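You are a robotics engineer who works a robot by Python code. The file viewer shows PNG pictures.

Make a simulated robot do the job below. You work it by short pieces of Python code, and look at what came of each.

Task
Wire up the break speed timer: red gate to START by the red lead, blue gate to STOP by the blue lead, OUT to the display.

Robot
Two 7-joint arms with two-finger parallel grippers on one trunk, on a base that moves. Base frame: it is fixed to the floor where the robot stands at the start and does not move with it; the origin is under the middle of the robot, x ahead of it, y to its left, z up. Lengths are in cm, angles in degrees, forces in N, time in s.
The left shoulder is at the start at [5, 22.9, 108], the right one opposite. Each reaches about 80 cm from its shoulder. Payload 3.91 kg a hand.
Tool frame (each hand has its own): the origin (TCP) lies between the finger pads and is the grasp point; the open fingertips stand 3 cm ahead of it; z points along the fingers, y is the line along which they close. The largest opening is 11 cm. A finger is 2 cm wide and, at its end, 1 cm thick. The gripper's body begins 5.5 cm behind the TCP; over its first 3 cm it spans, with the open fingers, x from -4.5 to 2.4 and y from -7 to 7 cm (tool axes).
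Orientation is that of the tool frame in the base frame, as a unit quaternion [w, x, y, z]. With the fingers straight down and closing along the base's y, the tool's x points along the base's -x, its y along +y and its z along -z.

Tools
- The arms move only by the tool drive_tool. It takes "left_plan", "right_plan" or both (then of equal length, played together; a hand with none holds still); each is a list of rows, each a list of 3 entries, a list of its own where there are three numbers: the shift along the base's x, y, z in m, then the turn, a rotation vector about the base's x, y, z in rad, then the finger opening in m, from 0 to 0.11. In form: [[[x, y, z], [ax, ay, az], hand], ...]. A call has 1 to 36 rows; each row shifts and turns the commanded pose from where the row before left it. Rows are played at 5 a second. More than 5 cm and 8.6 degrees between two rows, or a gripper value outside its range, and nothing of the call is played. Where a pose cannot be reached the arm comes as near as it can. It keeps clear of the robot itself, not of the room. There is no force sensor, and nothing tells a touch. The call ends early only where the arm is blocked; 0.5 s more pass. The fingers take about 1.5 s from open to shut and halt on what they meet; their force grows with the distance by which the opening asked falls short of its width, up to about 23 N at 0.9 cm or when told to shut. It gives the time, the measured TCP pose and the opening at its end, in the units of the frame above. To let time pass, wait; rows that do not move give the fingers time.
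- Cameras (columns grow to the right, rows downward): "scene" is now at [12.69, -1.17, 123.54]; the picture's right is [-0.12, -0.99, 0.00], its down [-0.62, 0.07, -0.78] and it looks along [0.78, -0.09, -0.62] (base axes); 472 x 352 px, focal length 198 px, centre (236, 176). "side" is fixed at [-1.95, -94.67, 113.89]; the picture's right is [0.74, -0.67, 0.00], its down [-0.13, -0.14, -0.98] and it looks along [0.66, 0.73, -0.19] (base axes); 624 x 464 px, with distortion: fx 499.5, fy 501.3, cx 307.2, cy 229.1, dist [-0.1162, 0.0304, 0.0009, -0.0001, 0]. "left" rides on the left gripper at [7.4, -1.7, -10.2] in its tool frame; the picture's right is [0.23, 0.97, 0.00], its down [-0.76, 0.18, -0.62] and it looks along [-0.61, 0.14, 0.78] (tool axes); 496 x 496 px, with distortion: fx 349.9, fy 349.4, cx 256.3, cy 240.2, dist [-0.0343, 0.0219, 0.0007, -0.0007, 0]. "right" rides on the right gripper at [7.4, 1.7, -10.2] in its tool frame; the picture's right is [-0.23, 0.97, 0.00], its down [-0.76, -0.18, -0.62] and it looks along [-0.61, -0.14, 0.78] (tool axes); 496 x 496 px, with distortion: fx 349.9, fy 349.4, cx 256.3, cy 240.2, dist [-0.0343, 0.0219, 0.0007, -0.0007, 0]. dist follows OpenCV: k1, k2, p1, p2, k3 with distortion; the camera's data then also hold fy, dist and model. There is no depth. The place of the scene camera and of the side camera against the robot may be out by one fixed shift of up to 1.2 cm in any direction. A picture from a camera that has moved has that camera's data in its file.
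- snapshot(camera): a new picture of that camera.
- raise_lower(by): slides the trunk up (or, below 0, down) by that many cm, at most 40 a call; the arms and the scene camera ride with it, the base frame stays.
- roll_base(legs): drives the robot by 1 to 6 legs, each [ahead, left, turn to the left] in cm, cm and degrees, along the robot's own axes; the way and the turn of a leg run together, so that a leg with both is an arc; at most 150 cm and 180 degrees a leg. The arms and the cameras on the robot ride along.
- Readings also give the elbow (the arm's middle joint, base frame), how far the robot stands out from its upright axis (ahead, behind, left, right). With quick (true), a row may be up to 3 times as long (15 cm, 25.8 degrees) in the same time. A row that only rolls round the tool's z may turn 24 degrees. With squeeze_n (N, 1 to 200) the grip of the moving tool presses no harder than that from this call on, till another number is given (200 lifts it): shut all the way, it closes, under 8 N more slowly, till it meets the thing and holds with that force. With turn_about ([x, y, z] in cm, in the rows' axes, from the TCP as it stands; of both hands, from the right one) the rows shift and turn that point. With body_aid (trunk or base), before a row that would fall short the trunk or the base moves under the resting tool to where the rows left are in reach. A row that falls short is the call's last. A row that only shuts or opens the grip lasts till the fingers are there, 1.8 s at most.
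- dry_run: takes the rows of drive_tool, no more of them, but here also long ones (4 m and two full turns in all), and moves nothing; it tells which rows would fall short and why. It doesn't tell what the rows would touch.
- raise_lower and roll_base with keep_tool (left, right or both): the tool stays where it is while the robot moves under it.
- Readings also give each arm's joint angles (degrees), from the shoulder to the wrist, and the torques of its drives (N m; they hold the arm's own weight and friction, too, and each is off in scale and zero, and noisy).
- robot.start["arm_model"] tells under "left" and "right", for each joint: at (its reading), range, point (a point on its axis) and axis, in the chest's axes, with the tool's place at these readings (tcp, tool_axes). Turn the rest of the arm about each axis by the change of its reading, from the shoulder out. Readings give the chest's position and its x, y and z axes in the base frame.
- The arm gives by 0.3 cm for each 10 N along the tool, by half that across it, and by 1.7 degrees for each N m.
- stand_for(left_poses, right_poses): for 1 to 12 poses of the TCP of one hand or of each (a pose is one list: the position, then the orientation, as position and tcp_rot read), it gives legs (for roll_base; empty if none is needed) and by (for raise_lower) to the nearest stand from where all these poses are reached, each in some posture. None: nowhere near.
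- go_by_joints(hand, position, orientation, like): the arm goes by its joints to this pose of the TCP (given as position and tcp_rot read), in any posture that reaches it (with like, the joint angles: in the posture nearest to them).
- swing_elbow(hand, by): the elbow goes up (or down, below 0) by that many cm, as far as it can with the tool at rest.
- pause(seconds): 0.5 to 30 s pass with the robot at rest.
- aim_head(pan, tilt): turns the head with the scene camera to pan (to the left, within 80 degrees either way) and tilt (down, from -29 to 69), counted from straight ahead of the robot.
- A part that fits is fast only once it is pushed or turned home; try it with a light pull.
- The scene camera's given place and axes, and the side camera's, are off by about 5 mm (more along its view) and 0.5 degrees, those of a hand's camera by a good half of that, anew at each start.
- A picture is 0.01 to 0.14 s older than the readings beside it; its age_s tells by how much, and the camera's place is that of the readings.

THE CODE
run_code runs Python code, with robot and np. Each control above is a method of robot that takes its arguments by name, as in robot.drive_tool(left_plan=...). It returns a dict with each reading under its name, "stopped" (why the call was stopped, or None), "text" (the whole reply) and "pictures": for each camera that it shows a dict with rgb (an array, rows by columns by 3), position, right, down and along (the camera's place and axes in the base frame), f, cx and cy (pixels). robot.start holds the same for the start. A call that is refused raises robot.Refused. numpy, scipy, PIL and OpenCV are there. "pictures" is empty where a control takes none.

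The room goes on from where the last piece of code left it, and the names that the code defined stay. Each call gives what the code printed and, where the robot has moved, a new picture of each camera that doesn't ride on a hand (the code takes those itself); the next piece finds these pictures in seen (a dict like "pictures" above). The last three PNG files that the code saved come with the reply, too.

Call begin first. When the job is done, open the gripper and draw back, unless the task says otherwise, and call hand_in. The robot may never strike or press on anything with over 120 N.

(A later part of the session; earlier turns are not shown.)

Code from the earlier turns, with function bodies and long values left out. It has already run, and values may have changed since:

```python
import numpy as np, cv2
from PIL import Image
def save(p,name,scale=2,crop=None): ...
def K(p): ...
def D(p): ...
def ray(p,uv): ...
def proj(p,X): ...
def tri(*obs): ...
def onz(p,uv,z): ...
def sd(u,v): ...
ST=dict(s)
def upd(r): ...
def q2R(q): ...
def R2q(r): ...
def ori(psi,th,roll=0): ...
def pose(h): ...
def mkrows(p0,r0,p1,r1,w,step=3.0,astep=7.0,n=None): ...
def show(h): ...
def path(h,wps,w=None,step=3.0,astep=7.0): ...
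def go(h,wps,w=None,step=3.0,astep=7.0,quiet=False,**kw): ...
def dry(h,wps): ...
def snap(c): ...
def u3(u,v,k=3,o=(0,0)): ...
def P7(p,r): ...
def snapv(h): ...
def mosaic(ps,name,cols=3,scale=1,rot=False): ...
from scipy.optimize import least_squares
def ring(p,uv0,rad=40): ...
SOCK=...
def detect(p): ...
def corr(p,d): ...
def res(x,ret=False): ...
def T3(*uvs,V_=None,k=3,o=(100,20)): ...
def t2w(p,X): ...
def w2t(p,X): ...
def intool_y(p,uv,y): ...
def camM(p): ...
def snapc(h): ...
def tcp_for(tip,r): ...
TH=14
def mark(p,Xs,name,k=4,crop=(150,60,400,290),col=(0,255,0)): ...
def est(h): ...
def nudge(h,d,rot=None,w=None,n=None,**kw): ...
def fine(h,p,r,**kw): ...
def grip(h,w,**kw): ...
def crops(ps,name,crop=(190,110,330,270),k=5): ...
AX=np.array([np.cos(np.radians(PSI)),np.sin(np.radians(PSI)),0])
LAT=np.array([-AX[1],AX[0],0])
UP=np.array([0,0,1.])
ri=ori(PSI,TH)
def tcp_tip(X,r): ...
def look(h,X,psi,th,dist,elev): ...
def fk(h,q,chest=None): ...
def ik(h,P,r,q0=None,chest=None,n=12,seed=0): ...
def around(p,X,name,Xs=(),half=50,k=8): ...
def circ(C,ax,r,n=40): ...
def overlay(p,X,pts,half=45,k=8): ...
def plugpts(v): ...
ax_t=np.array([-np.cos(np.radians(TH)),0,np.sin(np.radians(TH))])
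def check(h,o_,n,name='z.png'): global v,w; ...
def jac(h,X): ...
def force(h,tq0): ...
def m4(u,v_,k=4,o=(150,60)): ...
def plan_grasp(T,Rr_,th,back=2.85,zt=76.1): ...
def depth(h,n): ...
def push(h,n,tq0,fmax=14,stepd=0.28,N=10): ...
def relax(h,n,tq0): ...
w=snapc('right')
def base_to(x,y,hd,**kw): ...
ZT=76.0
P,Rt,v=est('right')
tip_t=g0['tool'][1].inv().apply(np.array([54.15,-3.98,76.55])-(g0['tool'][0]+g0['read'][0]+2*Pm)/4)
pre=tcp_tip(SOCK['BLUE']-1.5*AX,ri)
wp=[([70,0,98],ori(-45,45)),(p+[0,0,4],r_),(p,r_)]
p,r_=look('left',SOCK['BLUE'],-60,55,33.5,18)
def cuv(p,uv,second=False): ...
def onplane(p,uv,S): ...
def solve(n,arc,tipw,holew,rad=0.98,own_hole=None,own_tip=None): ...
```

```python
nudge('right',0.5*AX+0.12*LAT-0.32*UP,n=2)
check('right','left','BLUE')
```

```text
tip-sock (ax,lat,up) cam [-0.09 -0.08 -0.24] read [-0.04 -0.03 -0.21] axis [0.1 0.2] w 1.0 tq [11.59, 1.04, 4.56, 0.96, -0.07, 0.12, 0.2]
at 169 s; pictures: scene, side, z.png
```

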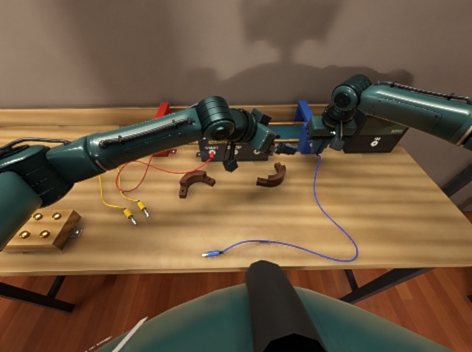

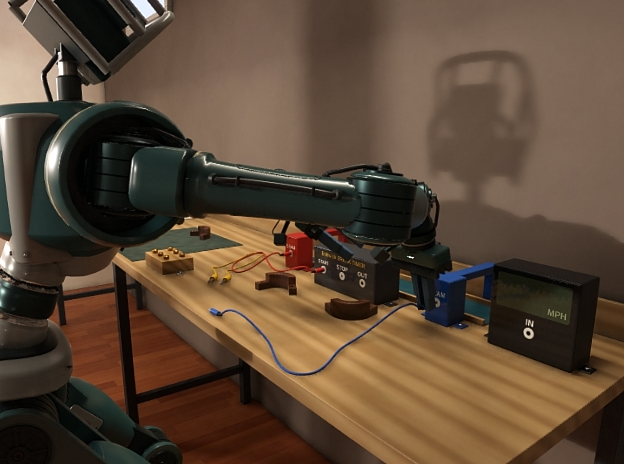

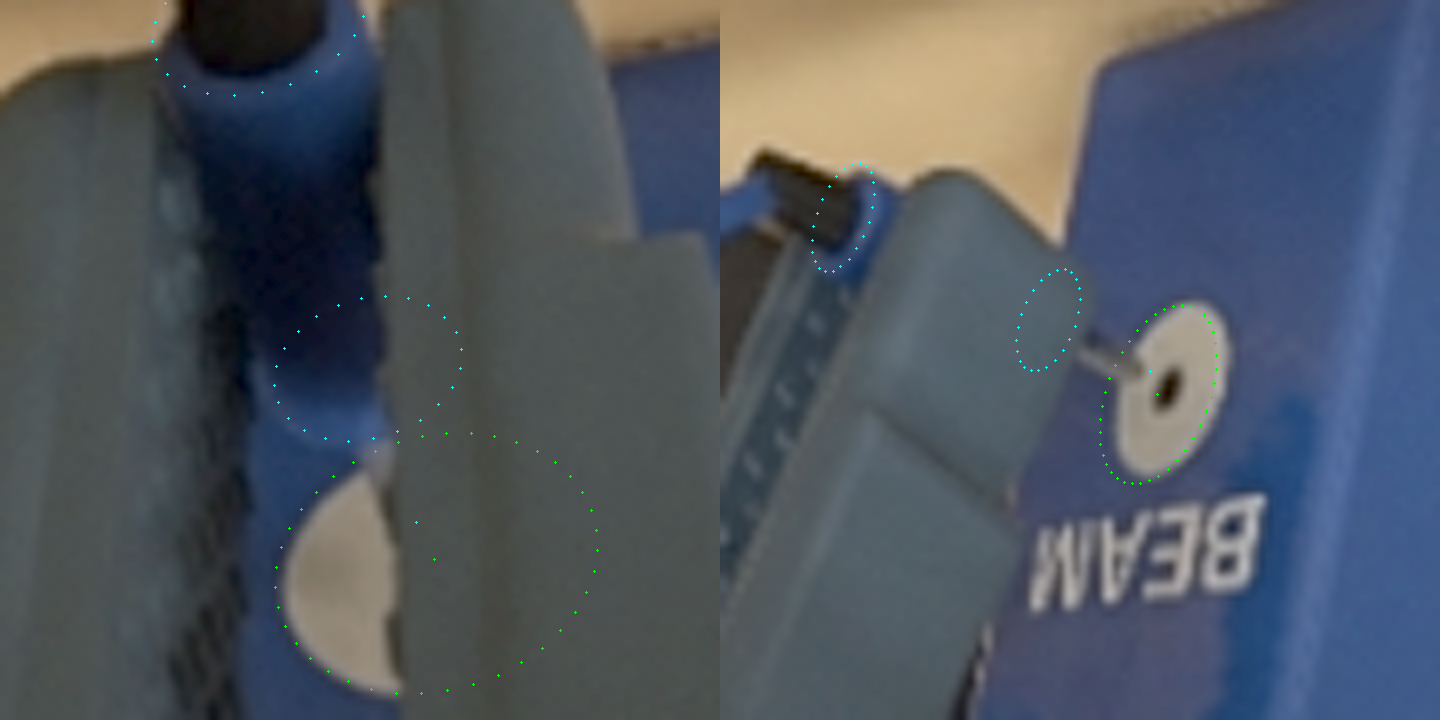

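```python
d=solve('BLUE',[(366,472),(310,517),(284,590),(320,662),(395,692)],(1138,373),(1171,390))
nudge('right',0.15*AX-d[1]*LAT-d[2]*UP,n=1)
tq0=np.array(ST['right_joint torques'])
check('right','left','BLUE','z0.png')
for i in range(3):
    nudge('right',0.28*AX,n=2);F=force('right',tq0);print(depth('right','BLUE'),'F',F)
    if F[0]>4: break
check('right','left','BLUE')
```

```text
arc [0.05 0.06] [-0.03  0.    0.02  0.   -0.02]
tip-hole ax,lat,up [-0.41 -0.09 -0.04] res [-0.  -0.1  0.1  0.1]
tip-sock (ax,lat,up) cam [ 0.05  0.19 -0.22] read [ 0.06  0.07 -0.12] axis [0.2 0.2] w 1.0 tq [12.23, 0.6, 5.27, 0.57, 0.05, -0.02, 0.21]
[ 0.44  0.02 -0.14] F [ 0.7  0.1 -0.5]
[ 0.63  0.01 -0.19] F [ 2.1  0.  -0.7]
[ 0.72  0.05 -0.19] F [ 4.2 -0.4 -0.4]
tip-sock (ax,lat,up) cam [ 0.77  0.02 -0.16] read [ 0.68  0.08 -0.22] axis [ 0.1 -0.2] w 1.0 tq [13.46, 0.77, 5.79, -0.84, -0.5, 0.59, 0.14]
at 172 s; pictures: scene, side, z0.png, z.png
```

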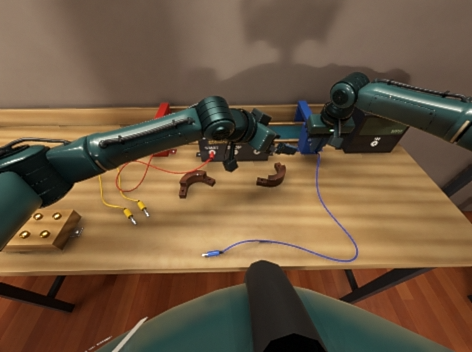

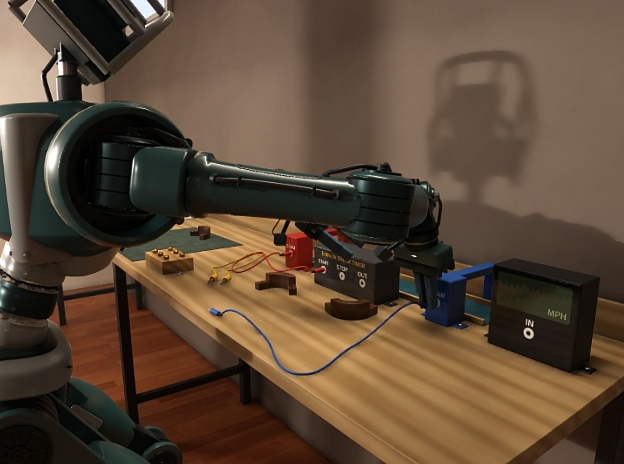

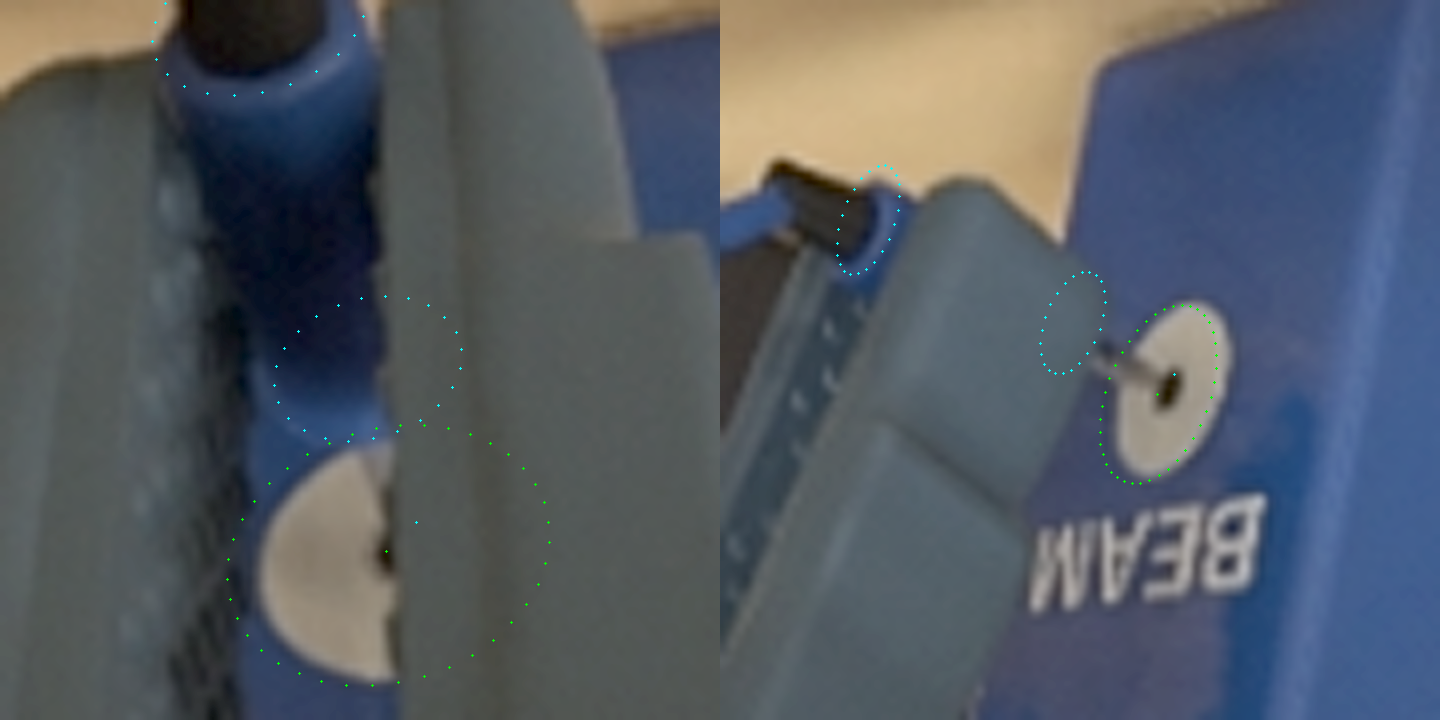

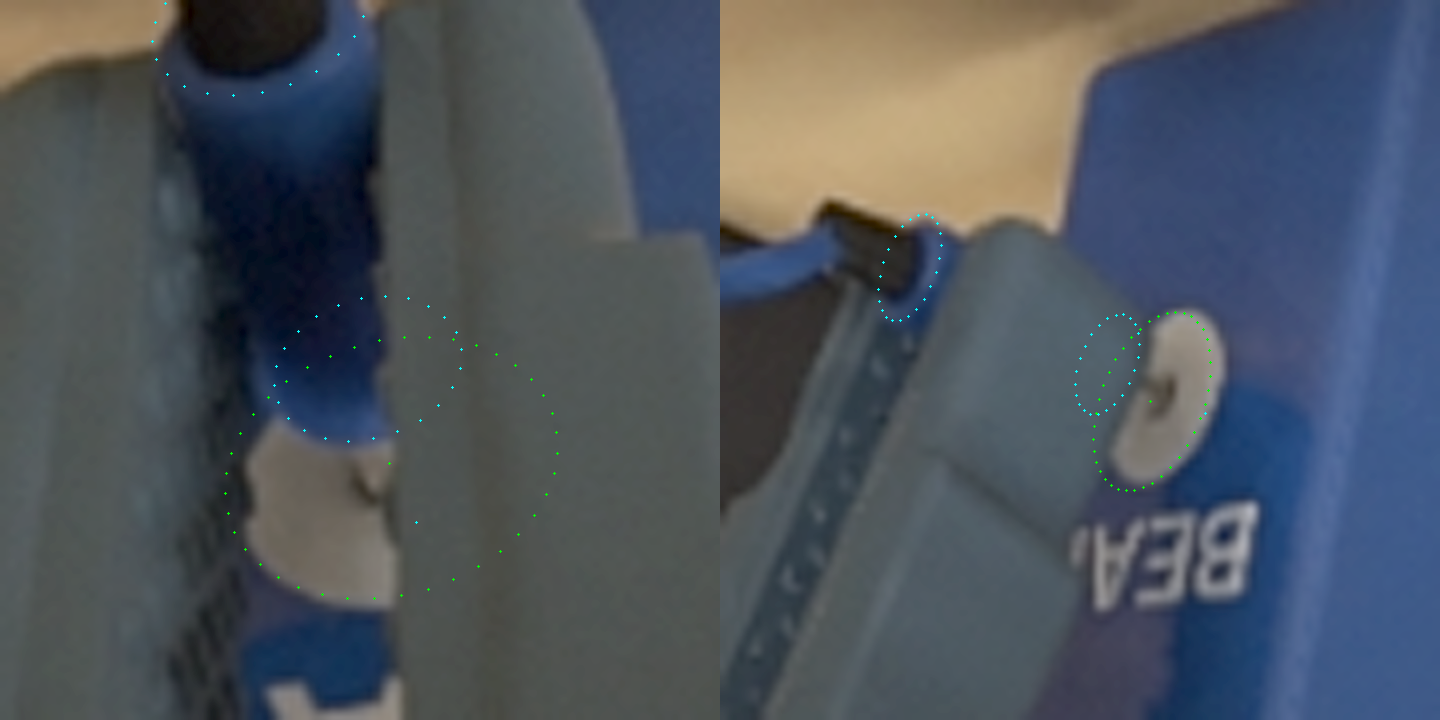

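```python
push('right','BLUE',tq0)
check('right','left','BLUE')
```

```text
[ 1.1   0.09 -0.14] F [ 4.2  0.  -0.2]
[ 1.2   0.05 -0.13] F [ 7.5  0.2 -1.2]
[ 1.34  0.05 -0.17] F [10.7  0.  -2.1]
[ 1.7   0.14 -0.17] F [10.5  0.9 -2.2]
[ 1.66  0.11 -0.28] F [17.   0.4 -5.6]
tip-sock (ax,lat,up) cam [ 1.63  0.07 -0.36] read [ 1.68  0.14 -0.2 ] axis [ 0.3 -0.7] w 1.0 tq [14.67, -0.08, 5.96, -3.53, -1.63, 2.6, 0.09]
at 175 s; pictures: scene, side, z.png
```

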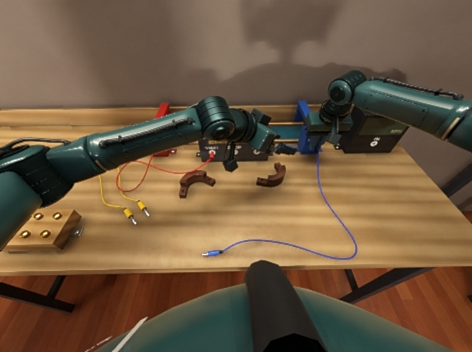

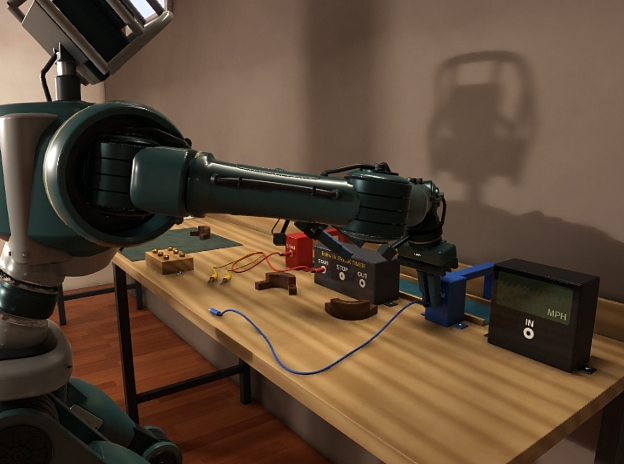

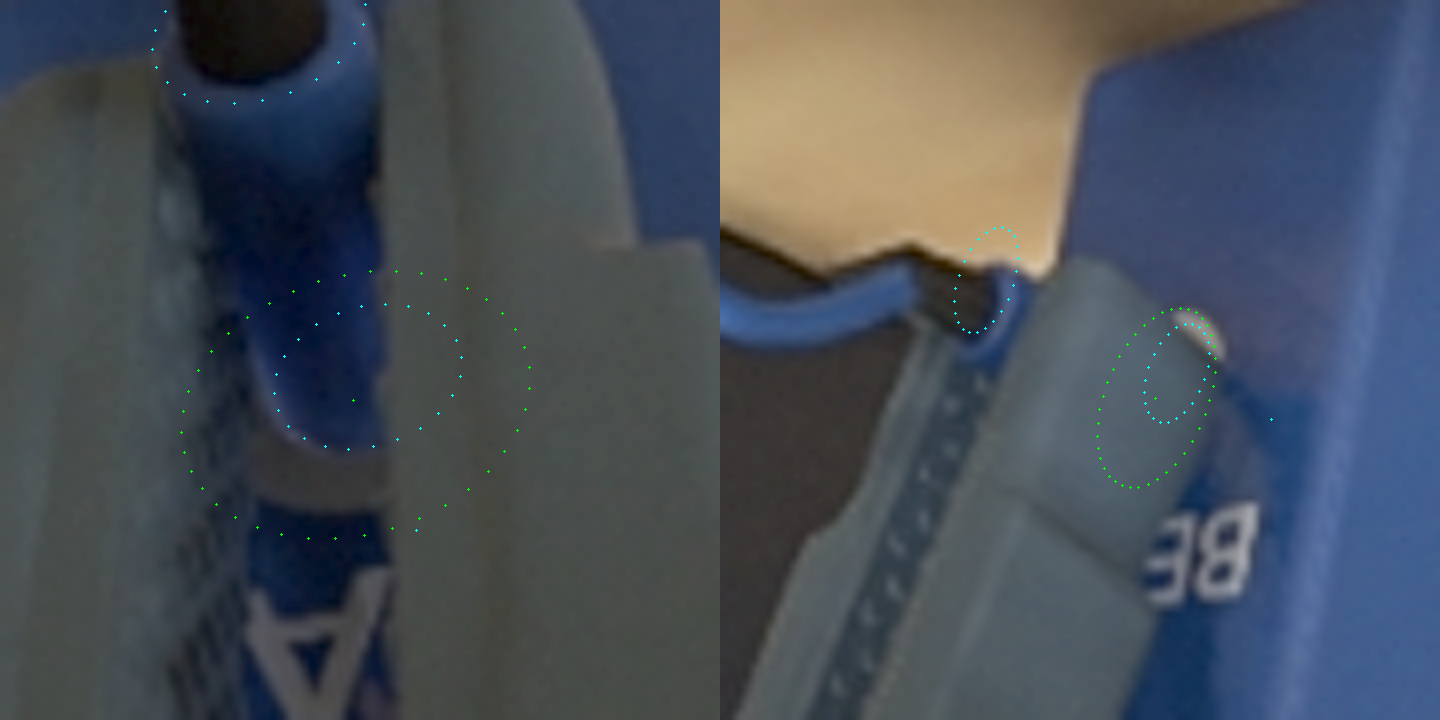

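```python
relax('right','BLUE',tq0)
grip('right',0.034)
nudge('right',-0.8*AX+7*UP,n=7)
w=snapc('left');around(w,SOCK['BLUE']-2*AX,'w.png')
p,r_=look('left',SOCK['STOP'],-60,55,33.5,18);print(p)
go('left',[(pose('left')[0]+[0,3,4],None),(p+[0,6,6],r_)])
b1T=np.array([50.24,-4.3,76.55]);b1R=np.array([50.34,-8.1,76.55])
G,rg=plan_grasp(b1T,b1R,TH,zt=ZT,back=2.95)
wp=[([72,-38,95],ri),([58,-18,94],ori(70,TH)),(G+[0,0,8],rg),(G+[0,0,3],rg)]
dry('right',wp);go('right',wp)
v=snapc('right');mark(v,[b1T,b1R],'v.png')
```

```text
relax [ 1.69  0.13 -0.23] F [ 6.4  1.5 -1.7]
relax [ 1.64  0.11 -0.23] F [-0.6  1.9 -0.5]
width 3.37
[71.97365446  2.10225488 91.03158201]
left [71.88  8.05 97.14] psi -59.8 tilt 55.0 yz -0.0 w 10.99 q [67.1, 74.3, -63.7, 112.3, 106.0, -44.2, -24.6] elb [40.52, 40.16, 105.26] t 182.2
psi 91.50743575877499 fingertip [50.32 -7.25 76.34]
every row is in reach
right [50.41 -7.91 82.25] psi 91.6 tilt 13.7 yz 0.1 w 3.37 q [77.1, 14.6, -93.2, 116.6, 74.9, -76.2, 4.6] elb [51.73, -42.36, 101.32] t 186.9
at 187 s; pictures: scene, side, w.png, v.png
```

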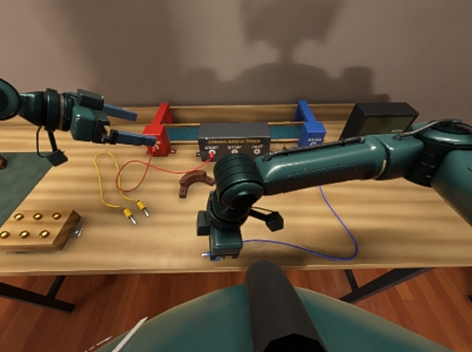

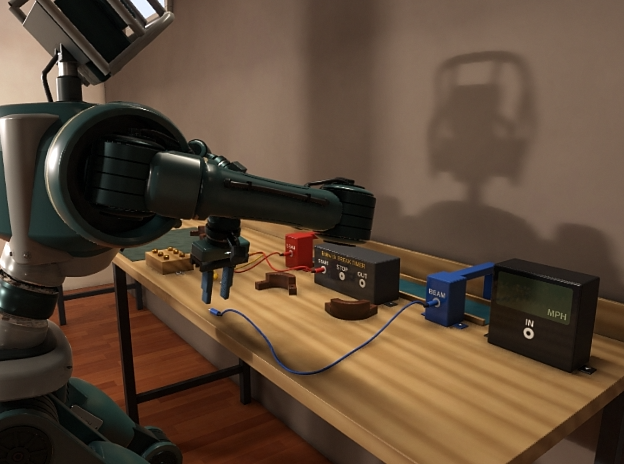

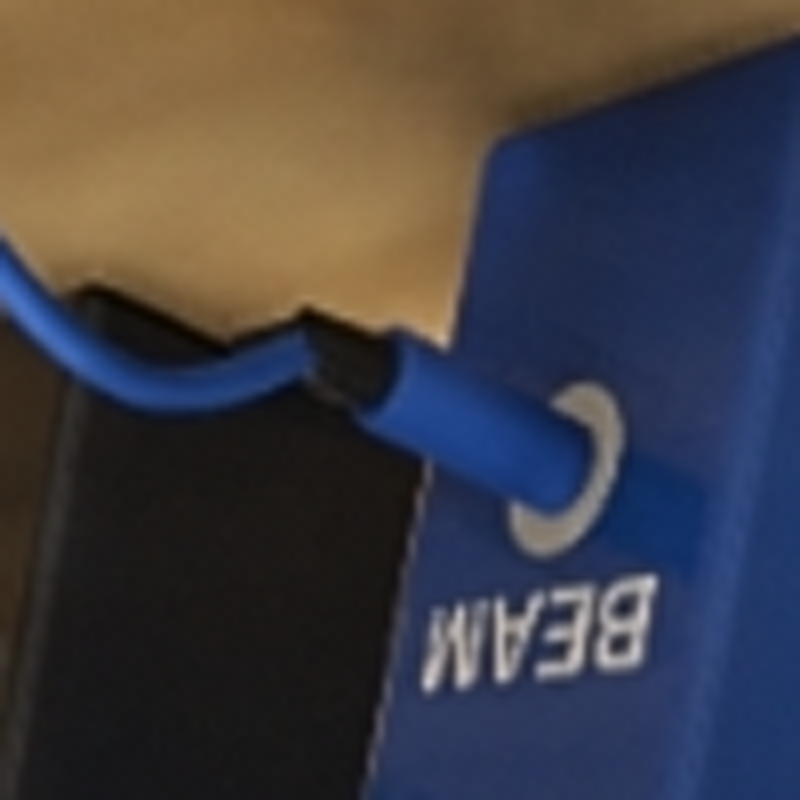

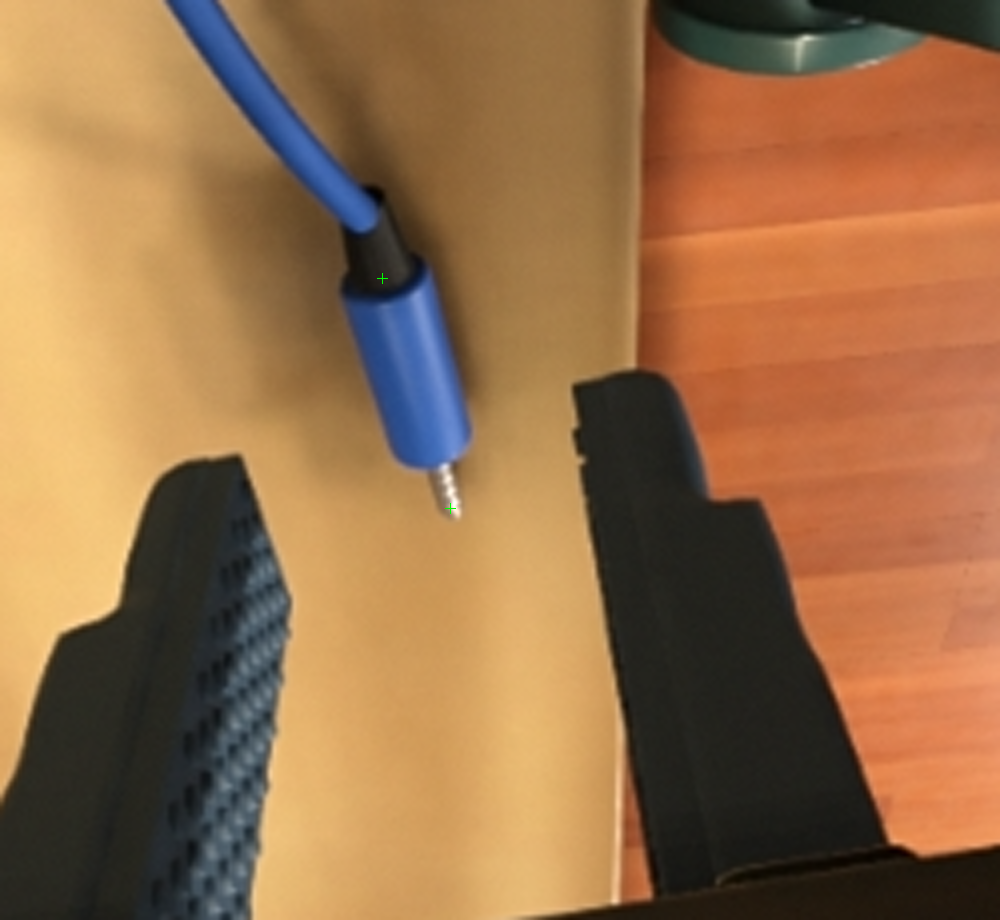

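```python
T=onz(v,m4(453,512),76.5);Rr_=onz(v,m4(385,280),76.5);print(T,Rr_);T[2]=Rr_[2]=76.55
G,rg=plan_grasp(T,Rr_,TH,zt=75.95,back=2.95)
fine('right',G+[0,0,0.7],rg);v=fine('right',G,rg);mark(v,[T,Rr_],'v0.png')
Pm=(v['tool'][0]+v['read'][0])/2
grip('right',0.016);grip('right',0.0)
g0=snapc('right')
tip_t=g0['tool'][1].inv().apply(T-(g0['tool'][0]+g0['read'][0]+2*Pm)/4);print(tip_t);tip_t[1]=-0.07
nudge('right',[0.5,0,4],n=5);g1=snapc('right');show('right')
Image.fromarray(np.hstack([overlay(g,t2w(g,tip_t-2*ax_t),[(plugpts(g),(0,255,255))],half=55,k=6) for g in (g0,g1)])).save('v.png')
```

```text
[50.22 -4.17 76.5 ] [50.32 -8.04 76.5 ]
psi 91.48018172056202 fingertip [50.3  -7.12 76.29]
at [50.36 -7.71 79.91] err [0.05 0.14 0.01] [ 0.2 -0.1 -0. ] tq [8.56, -0.65, 4.26, 2.59, 0.1, 0.12, 0.24]
at [50.23 -7.99 79.18] err [-0.08 -0.15 -0.02] [ 0.3 -0.1 -0. ] tq [9.23, -0.35, 5.0, 2.6, 0.18, 0.02, 0.15]
width 1.57
width 0.96
[-3.09252531 -0.07950334  3.46678894]
right [50.78 -8.14 83.34] psi 91.5 tilt 13.8 yz -0.0 w 0.96 q [78.4, 14.8, -92.3, 116.5, 76.6, -76.5, 4.1] elb [51.84, -42.74, 102.01] t 191.4
at 192 s; pictures: scene, side, v0.png, v.png
```

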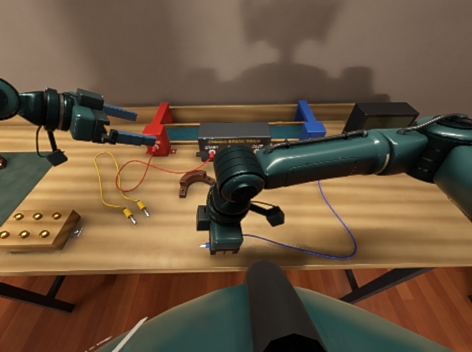

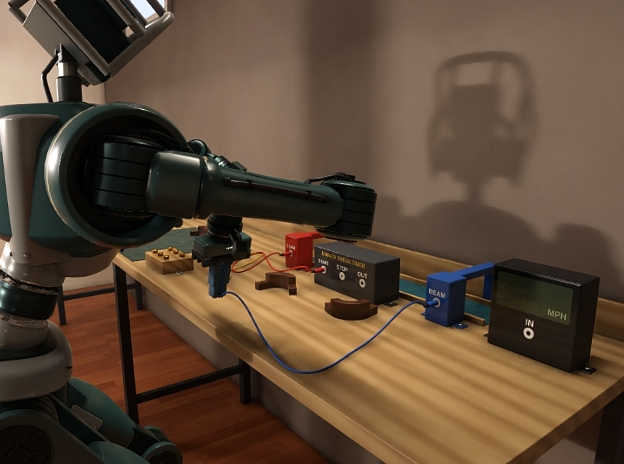

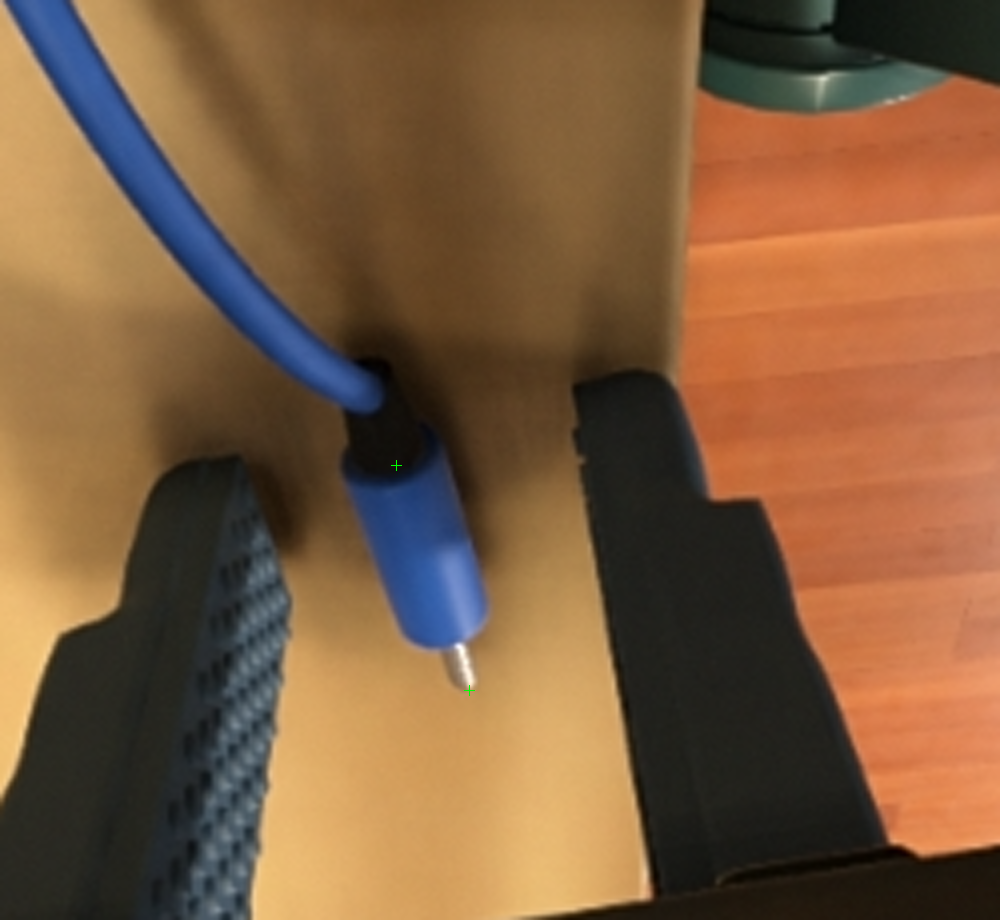

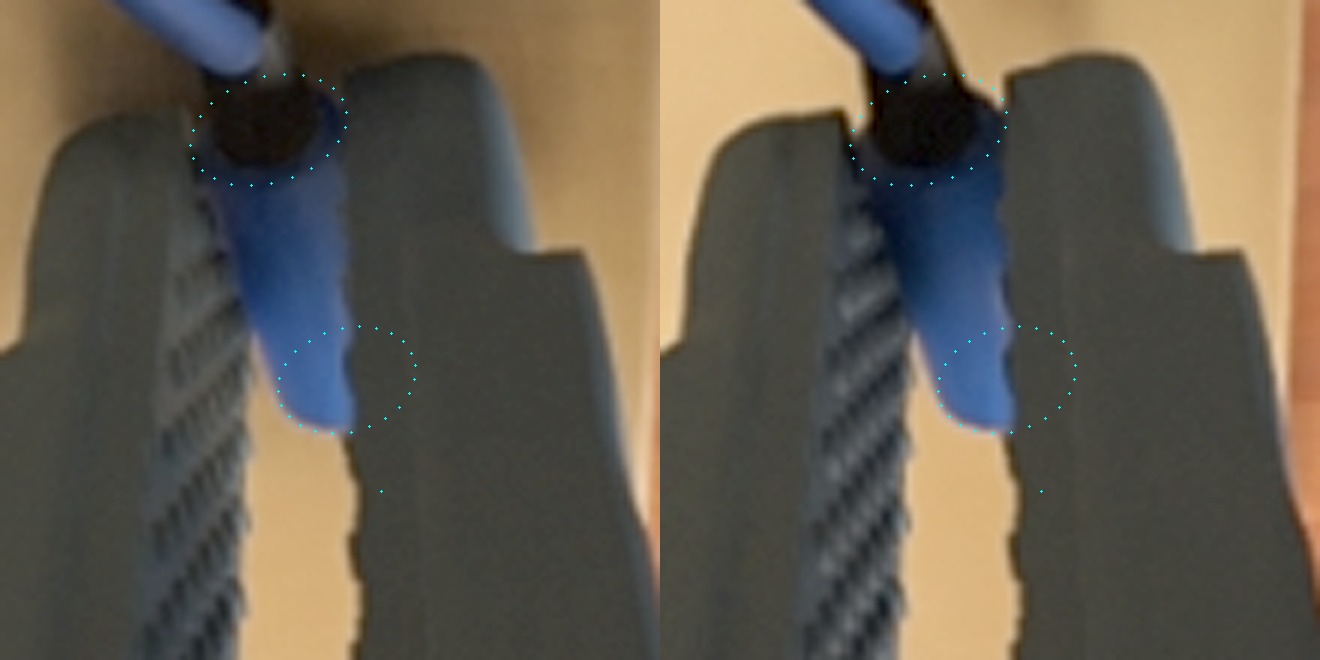

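```python
tip_t=tip_t-0.06*ax_t
pre=tcp_tip(SOCK['STOP']-1.5*AX-0.1*UP,ri)
wp=[([55,-10,89],ori(75,TH)),([66,-13,90],ori(30,TH)),(pre+[-1,0,5],ri),(pre,ri)]
dry('right',wp);go('right',wp,step=1.5,astep=4)
p,r_=look('left',SOCK['STOP'],-60,55,33.5,20)
go('left',[(p,r_)])
fine('right',tcp_tip(SOCK['STOP']-0.4*AX-0.1*UP,ri),ri)
check('right','left','STOP');save(w,'w.png')
```

```text
every row is in reach
right [ 74.68 -14.35  82.69] psi -5.9 tilt 14.3 yz 0.2 w 0.96 q [80.5, 7.1, -89.1, 72.3, 68.0, -80.9, 66.4] elb [52.97, -38.54, 103.29] t 198.0
left [72.15  1.67 91.99] psi -60.1 tilt 55.2 yz 0.2 w 10.99 q [64.1, 64.8, -68.8, 113.1, 89.3, -37.3, -12.7] elb [44.85, 37.69, 102.45] t 199.5
at [ 75.72 -14.86  83.09] err [ 0.1  -0.15  0.04] [ 0.2 -0.2 -0.1] tq [12.63, -0.84, 4.44, 1.31, -0.05, 0.01, 0.23]
tip-sock (ax,lat,up) cam [-0.31 -0.2  -0.09] read [-0.24 -0.06 -0.01] axis [-0.1  0.2] w 0.96 tq [12.63, -0.84, 4.44, 1.31, -0.05, 0.01, 0.23]
at 200 s; pictures: scene, side, z.png, w.png
```

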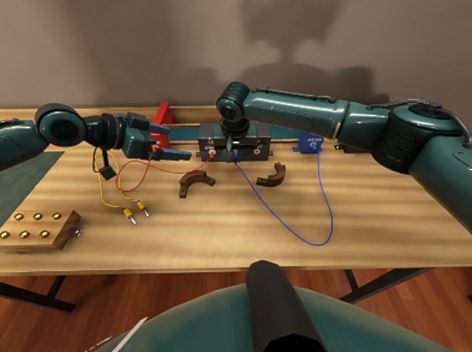

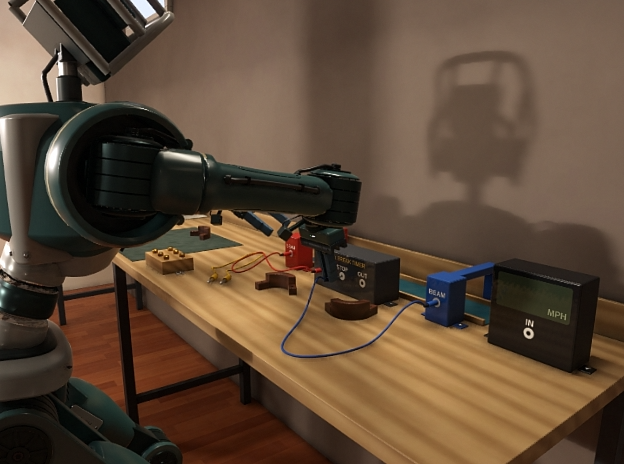

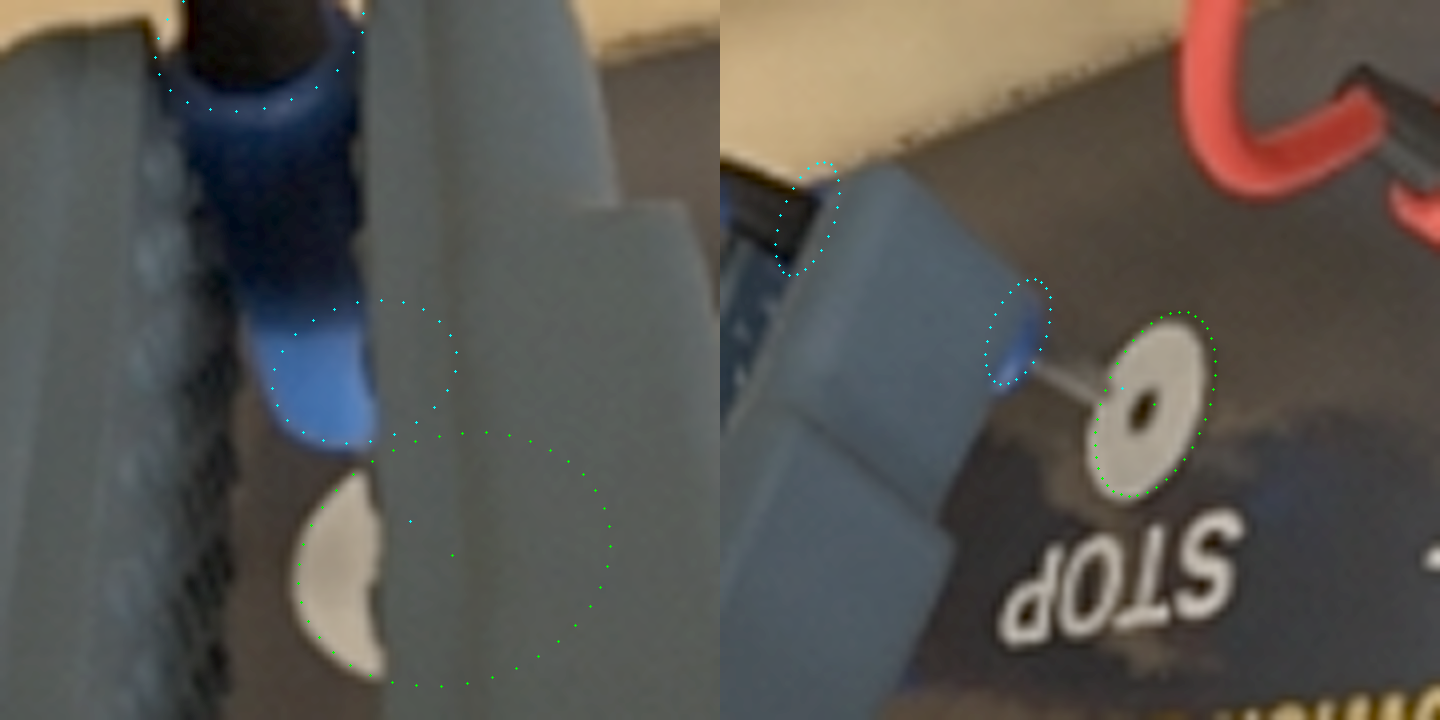

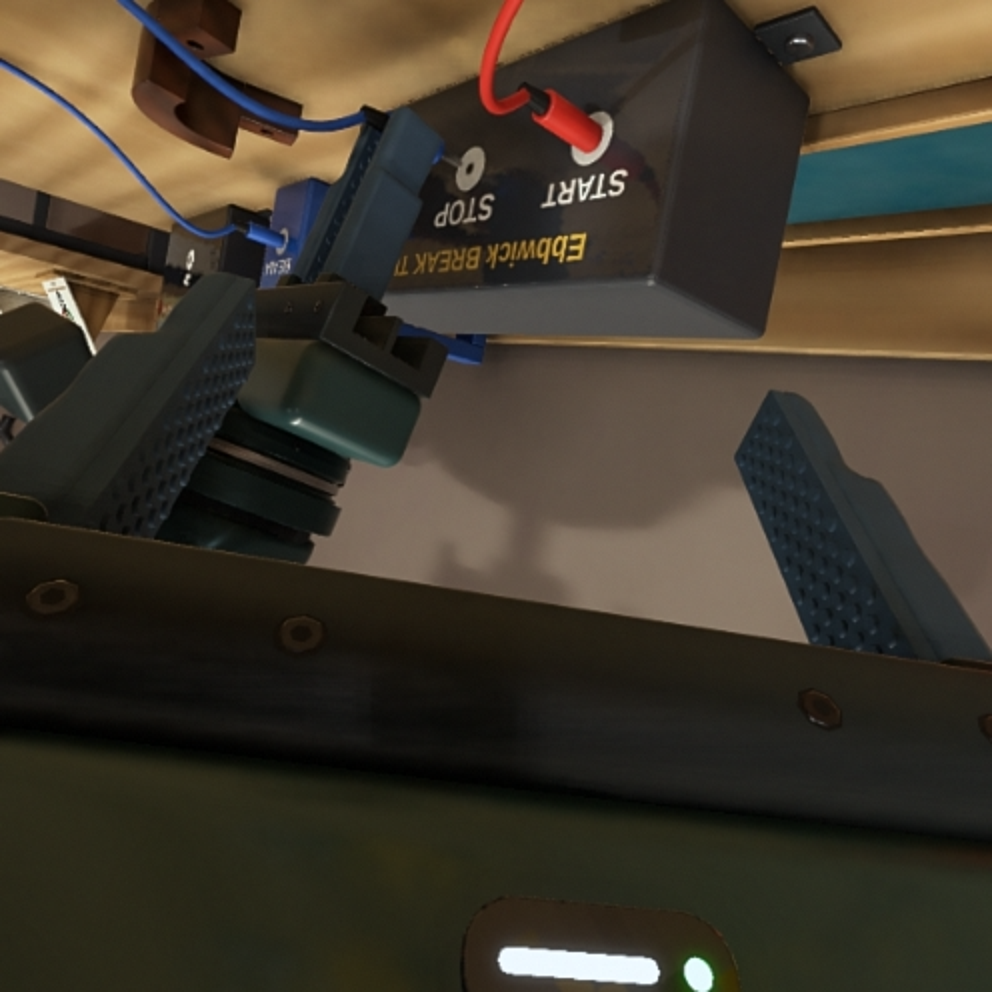

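```python
d=solve('STOP',[(360,470),(315,512),(292,580),(320,645),(382,680)],(1108,401),(1144,411),own_tip=(408,526))
nudge('right',0.1*AX-d[1]*LAT-d[2]*UP,n=1)
tq0=np.array(ST['right_joint torques'])
check('right','left','STOP','z0.png')
for i in range(3):
    nudge('right',0.28*AX,n=2);F=force('right',tq0);print(depth('right','STOP'),'F',F)
    if F[0]>4: break
check('right','left','STOP')
```

```text
arc [-0.05  0.01] [-0.01  0.    0.01 -0.   -0.  ]
tip-hole ax,lat,up [-0.39 -0.16  0.01] res [ 0.   0.1 -0.  -0.1]
tip-sock (ax,lat,up) cam [-0.28  0.1  -0.18] read [-0.28 -0.02  0.12] axis [0.  0.3] w 0.96 tq [11.92, -0.19, 5.03, 1.18, -0.01, -0.01, 0.17]
[-0.11  0.08 -0.11] F [ 0.9  0.2 -0.9]
[ 0.16  0.04 -0.09] F [ 1.4  0.2 -0.8]
[ 0.4   0.09 -0.11] F [ 2.5  0.9 -0.7]
tip-sock (ax,lat,up) cam [ 0.41  0.01 -0.21] read [ 0.39  0.18 -0.01] axis [-0.1 -0. ] w 0.96 tq [12.79, -0.68, 5.03, 0.31, -0.32, 0.38, 0.04]
at 203 s; pictures: scene, side, z0.png, z.png
```

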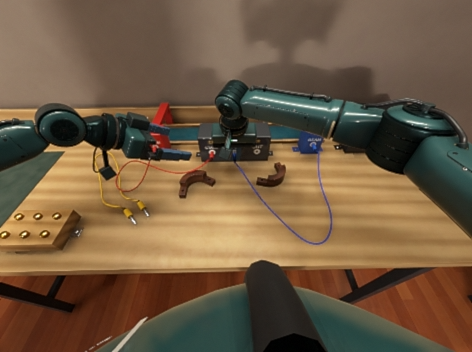

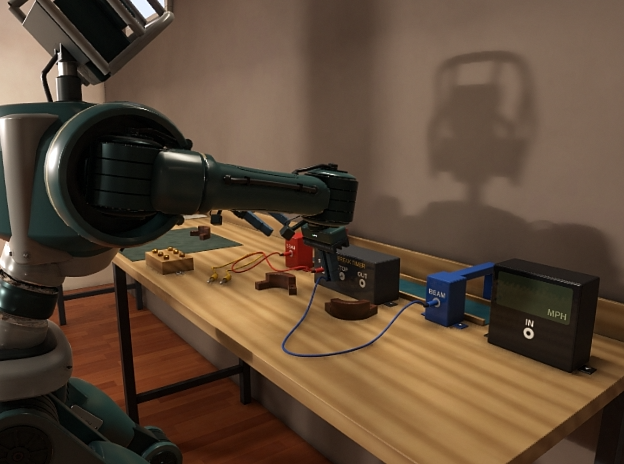

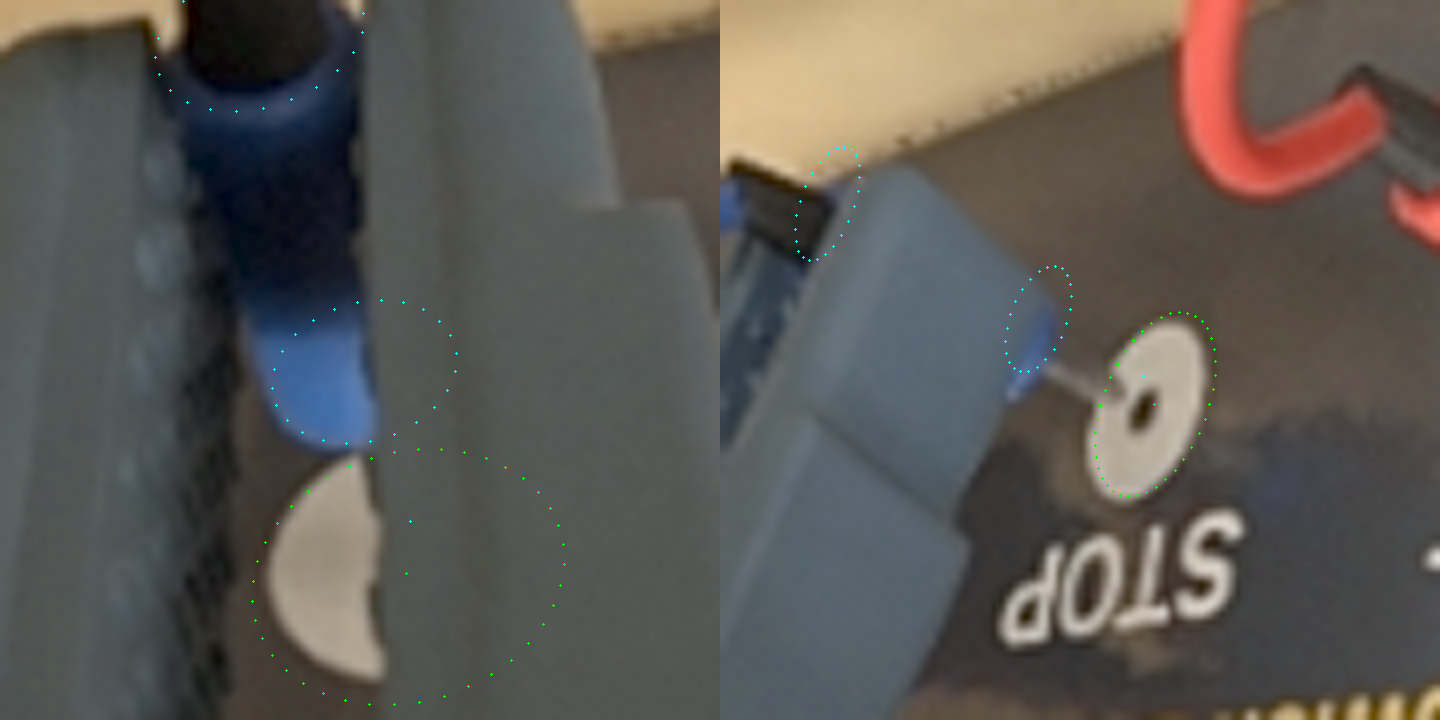

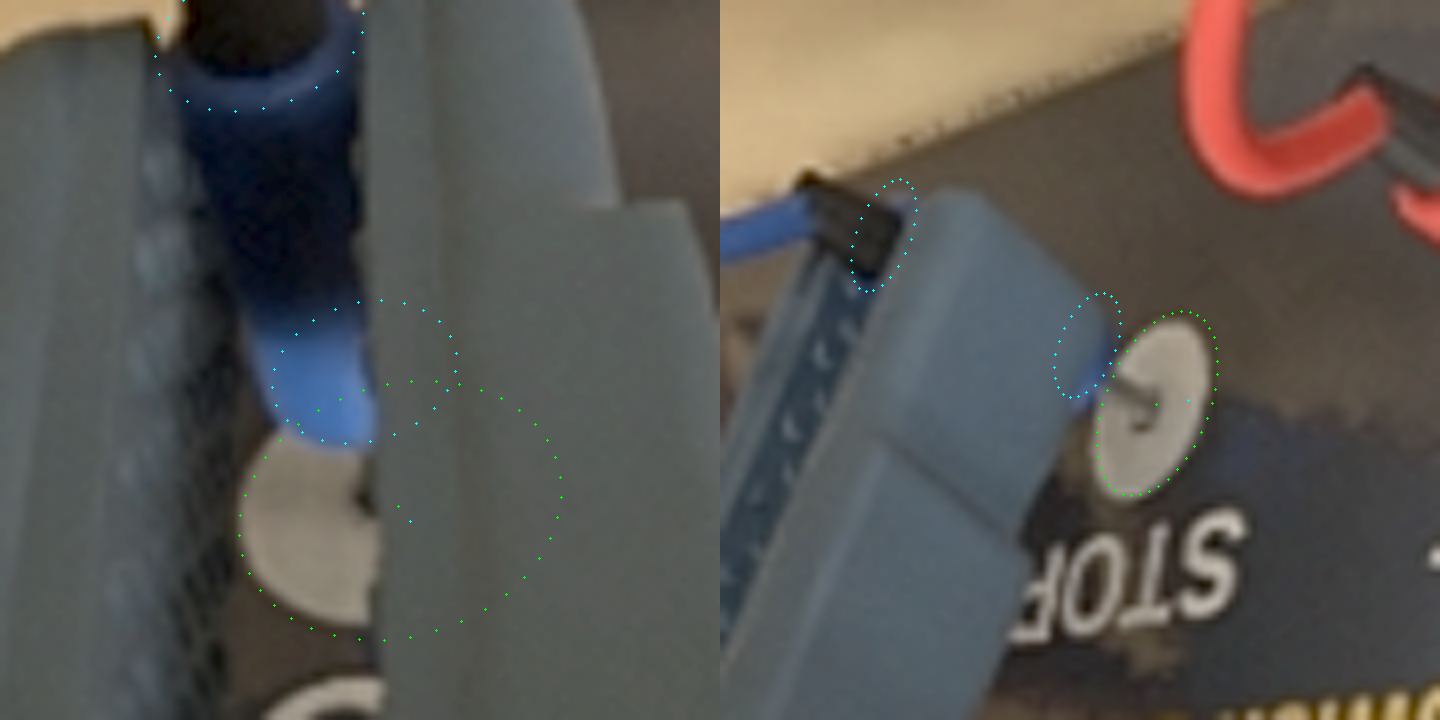

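```python
push('right','STOP',tq0,fmax=15)
check('right','left','STOP')
```

```text
[ 0.66  0.02 -0.13] F [ 3.9  0.7 -1.7]
[ 0.77  0.06 -0.18] F [ 7.2  1.4 -1.7]
[ 0.84  0.07 -0.12] F [10.2  2.2 -2.3]
[ 1.04  0.09 -0.2 ] F [15.4  2.5 -4.6]
tip-sock (ax,lat,up) cam [ 1.05  0.12 -0.23] read [ 1.04  0.06 -0.17] axis [-0.1 -1.1] w 0.96 tq [14.84, 0.99, 4.7, -3.13, -2.2, 1.9, 0.04]
at 206 s; pictures: scene, side, z.png
```

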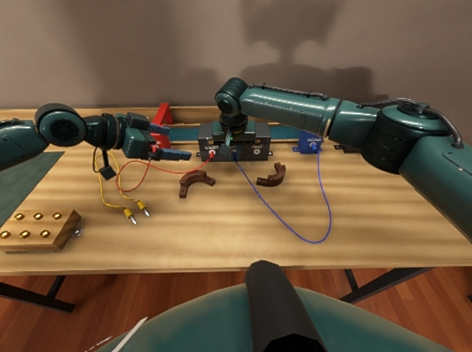

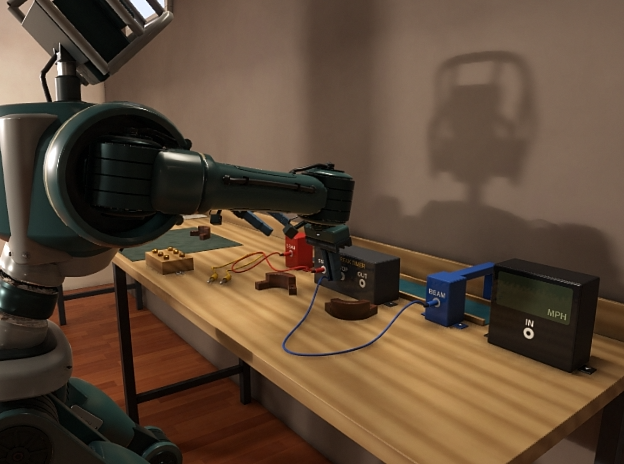

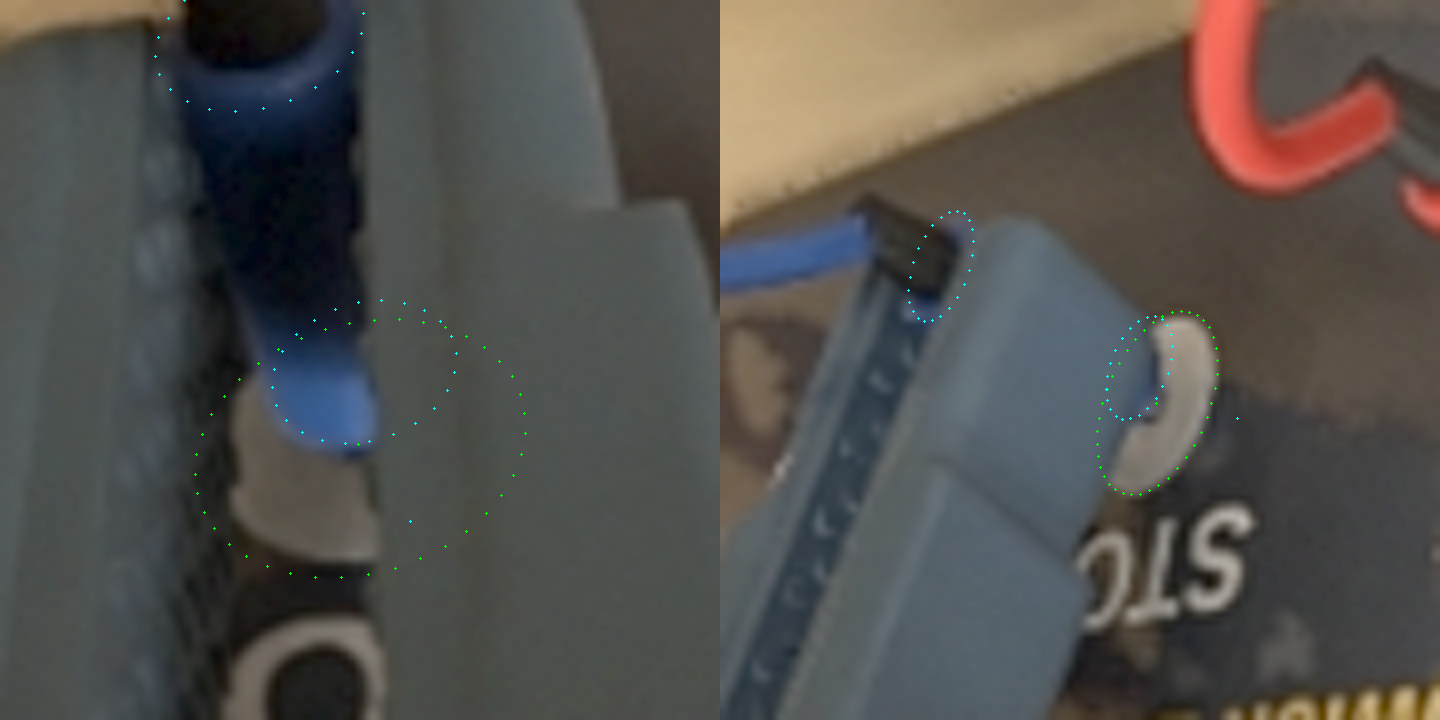

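```python
nudge('right',0.15*UP-0.08*LAT,n=2);print(depth('right','STOP'),force('right',tq0))
push('right','STOP',tq0,fmax=19,stepd=0.2,N=4)
check('right','left','STOP')
```

```text
[ 1.09  0.08 -0.07] [10.6  0.7 -2.3]
[ 1.33  0.1  -0.1 ] F [11.   1.8 -3.9]
[ 1.39  0.08 -0.09] F [14.4  1.8 -3.3]
[ 1.43  0.02 -0.14] F [18.7  2.9 -4.1]
[ 1.61  0.08 -0.12] F [21.2  4.1 -6.1]
tip-sock (ax,lat,up) cam [ 1.57  0.05 -0.19] read [ 1.65  0.11 -0.05] axis [-0.1 -1.6] w 0.97 tq [16.22, 1.85, 5.03, -5.05, -2.86, 2.9, 0.07]
at 209 s; pictures: scene, side, z.png
```

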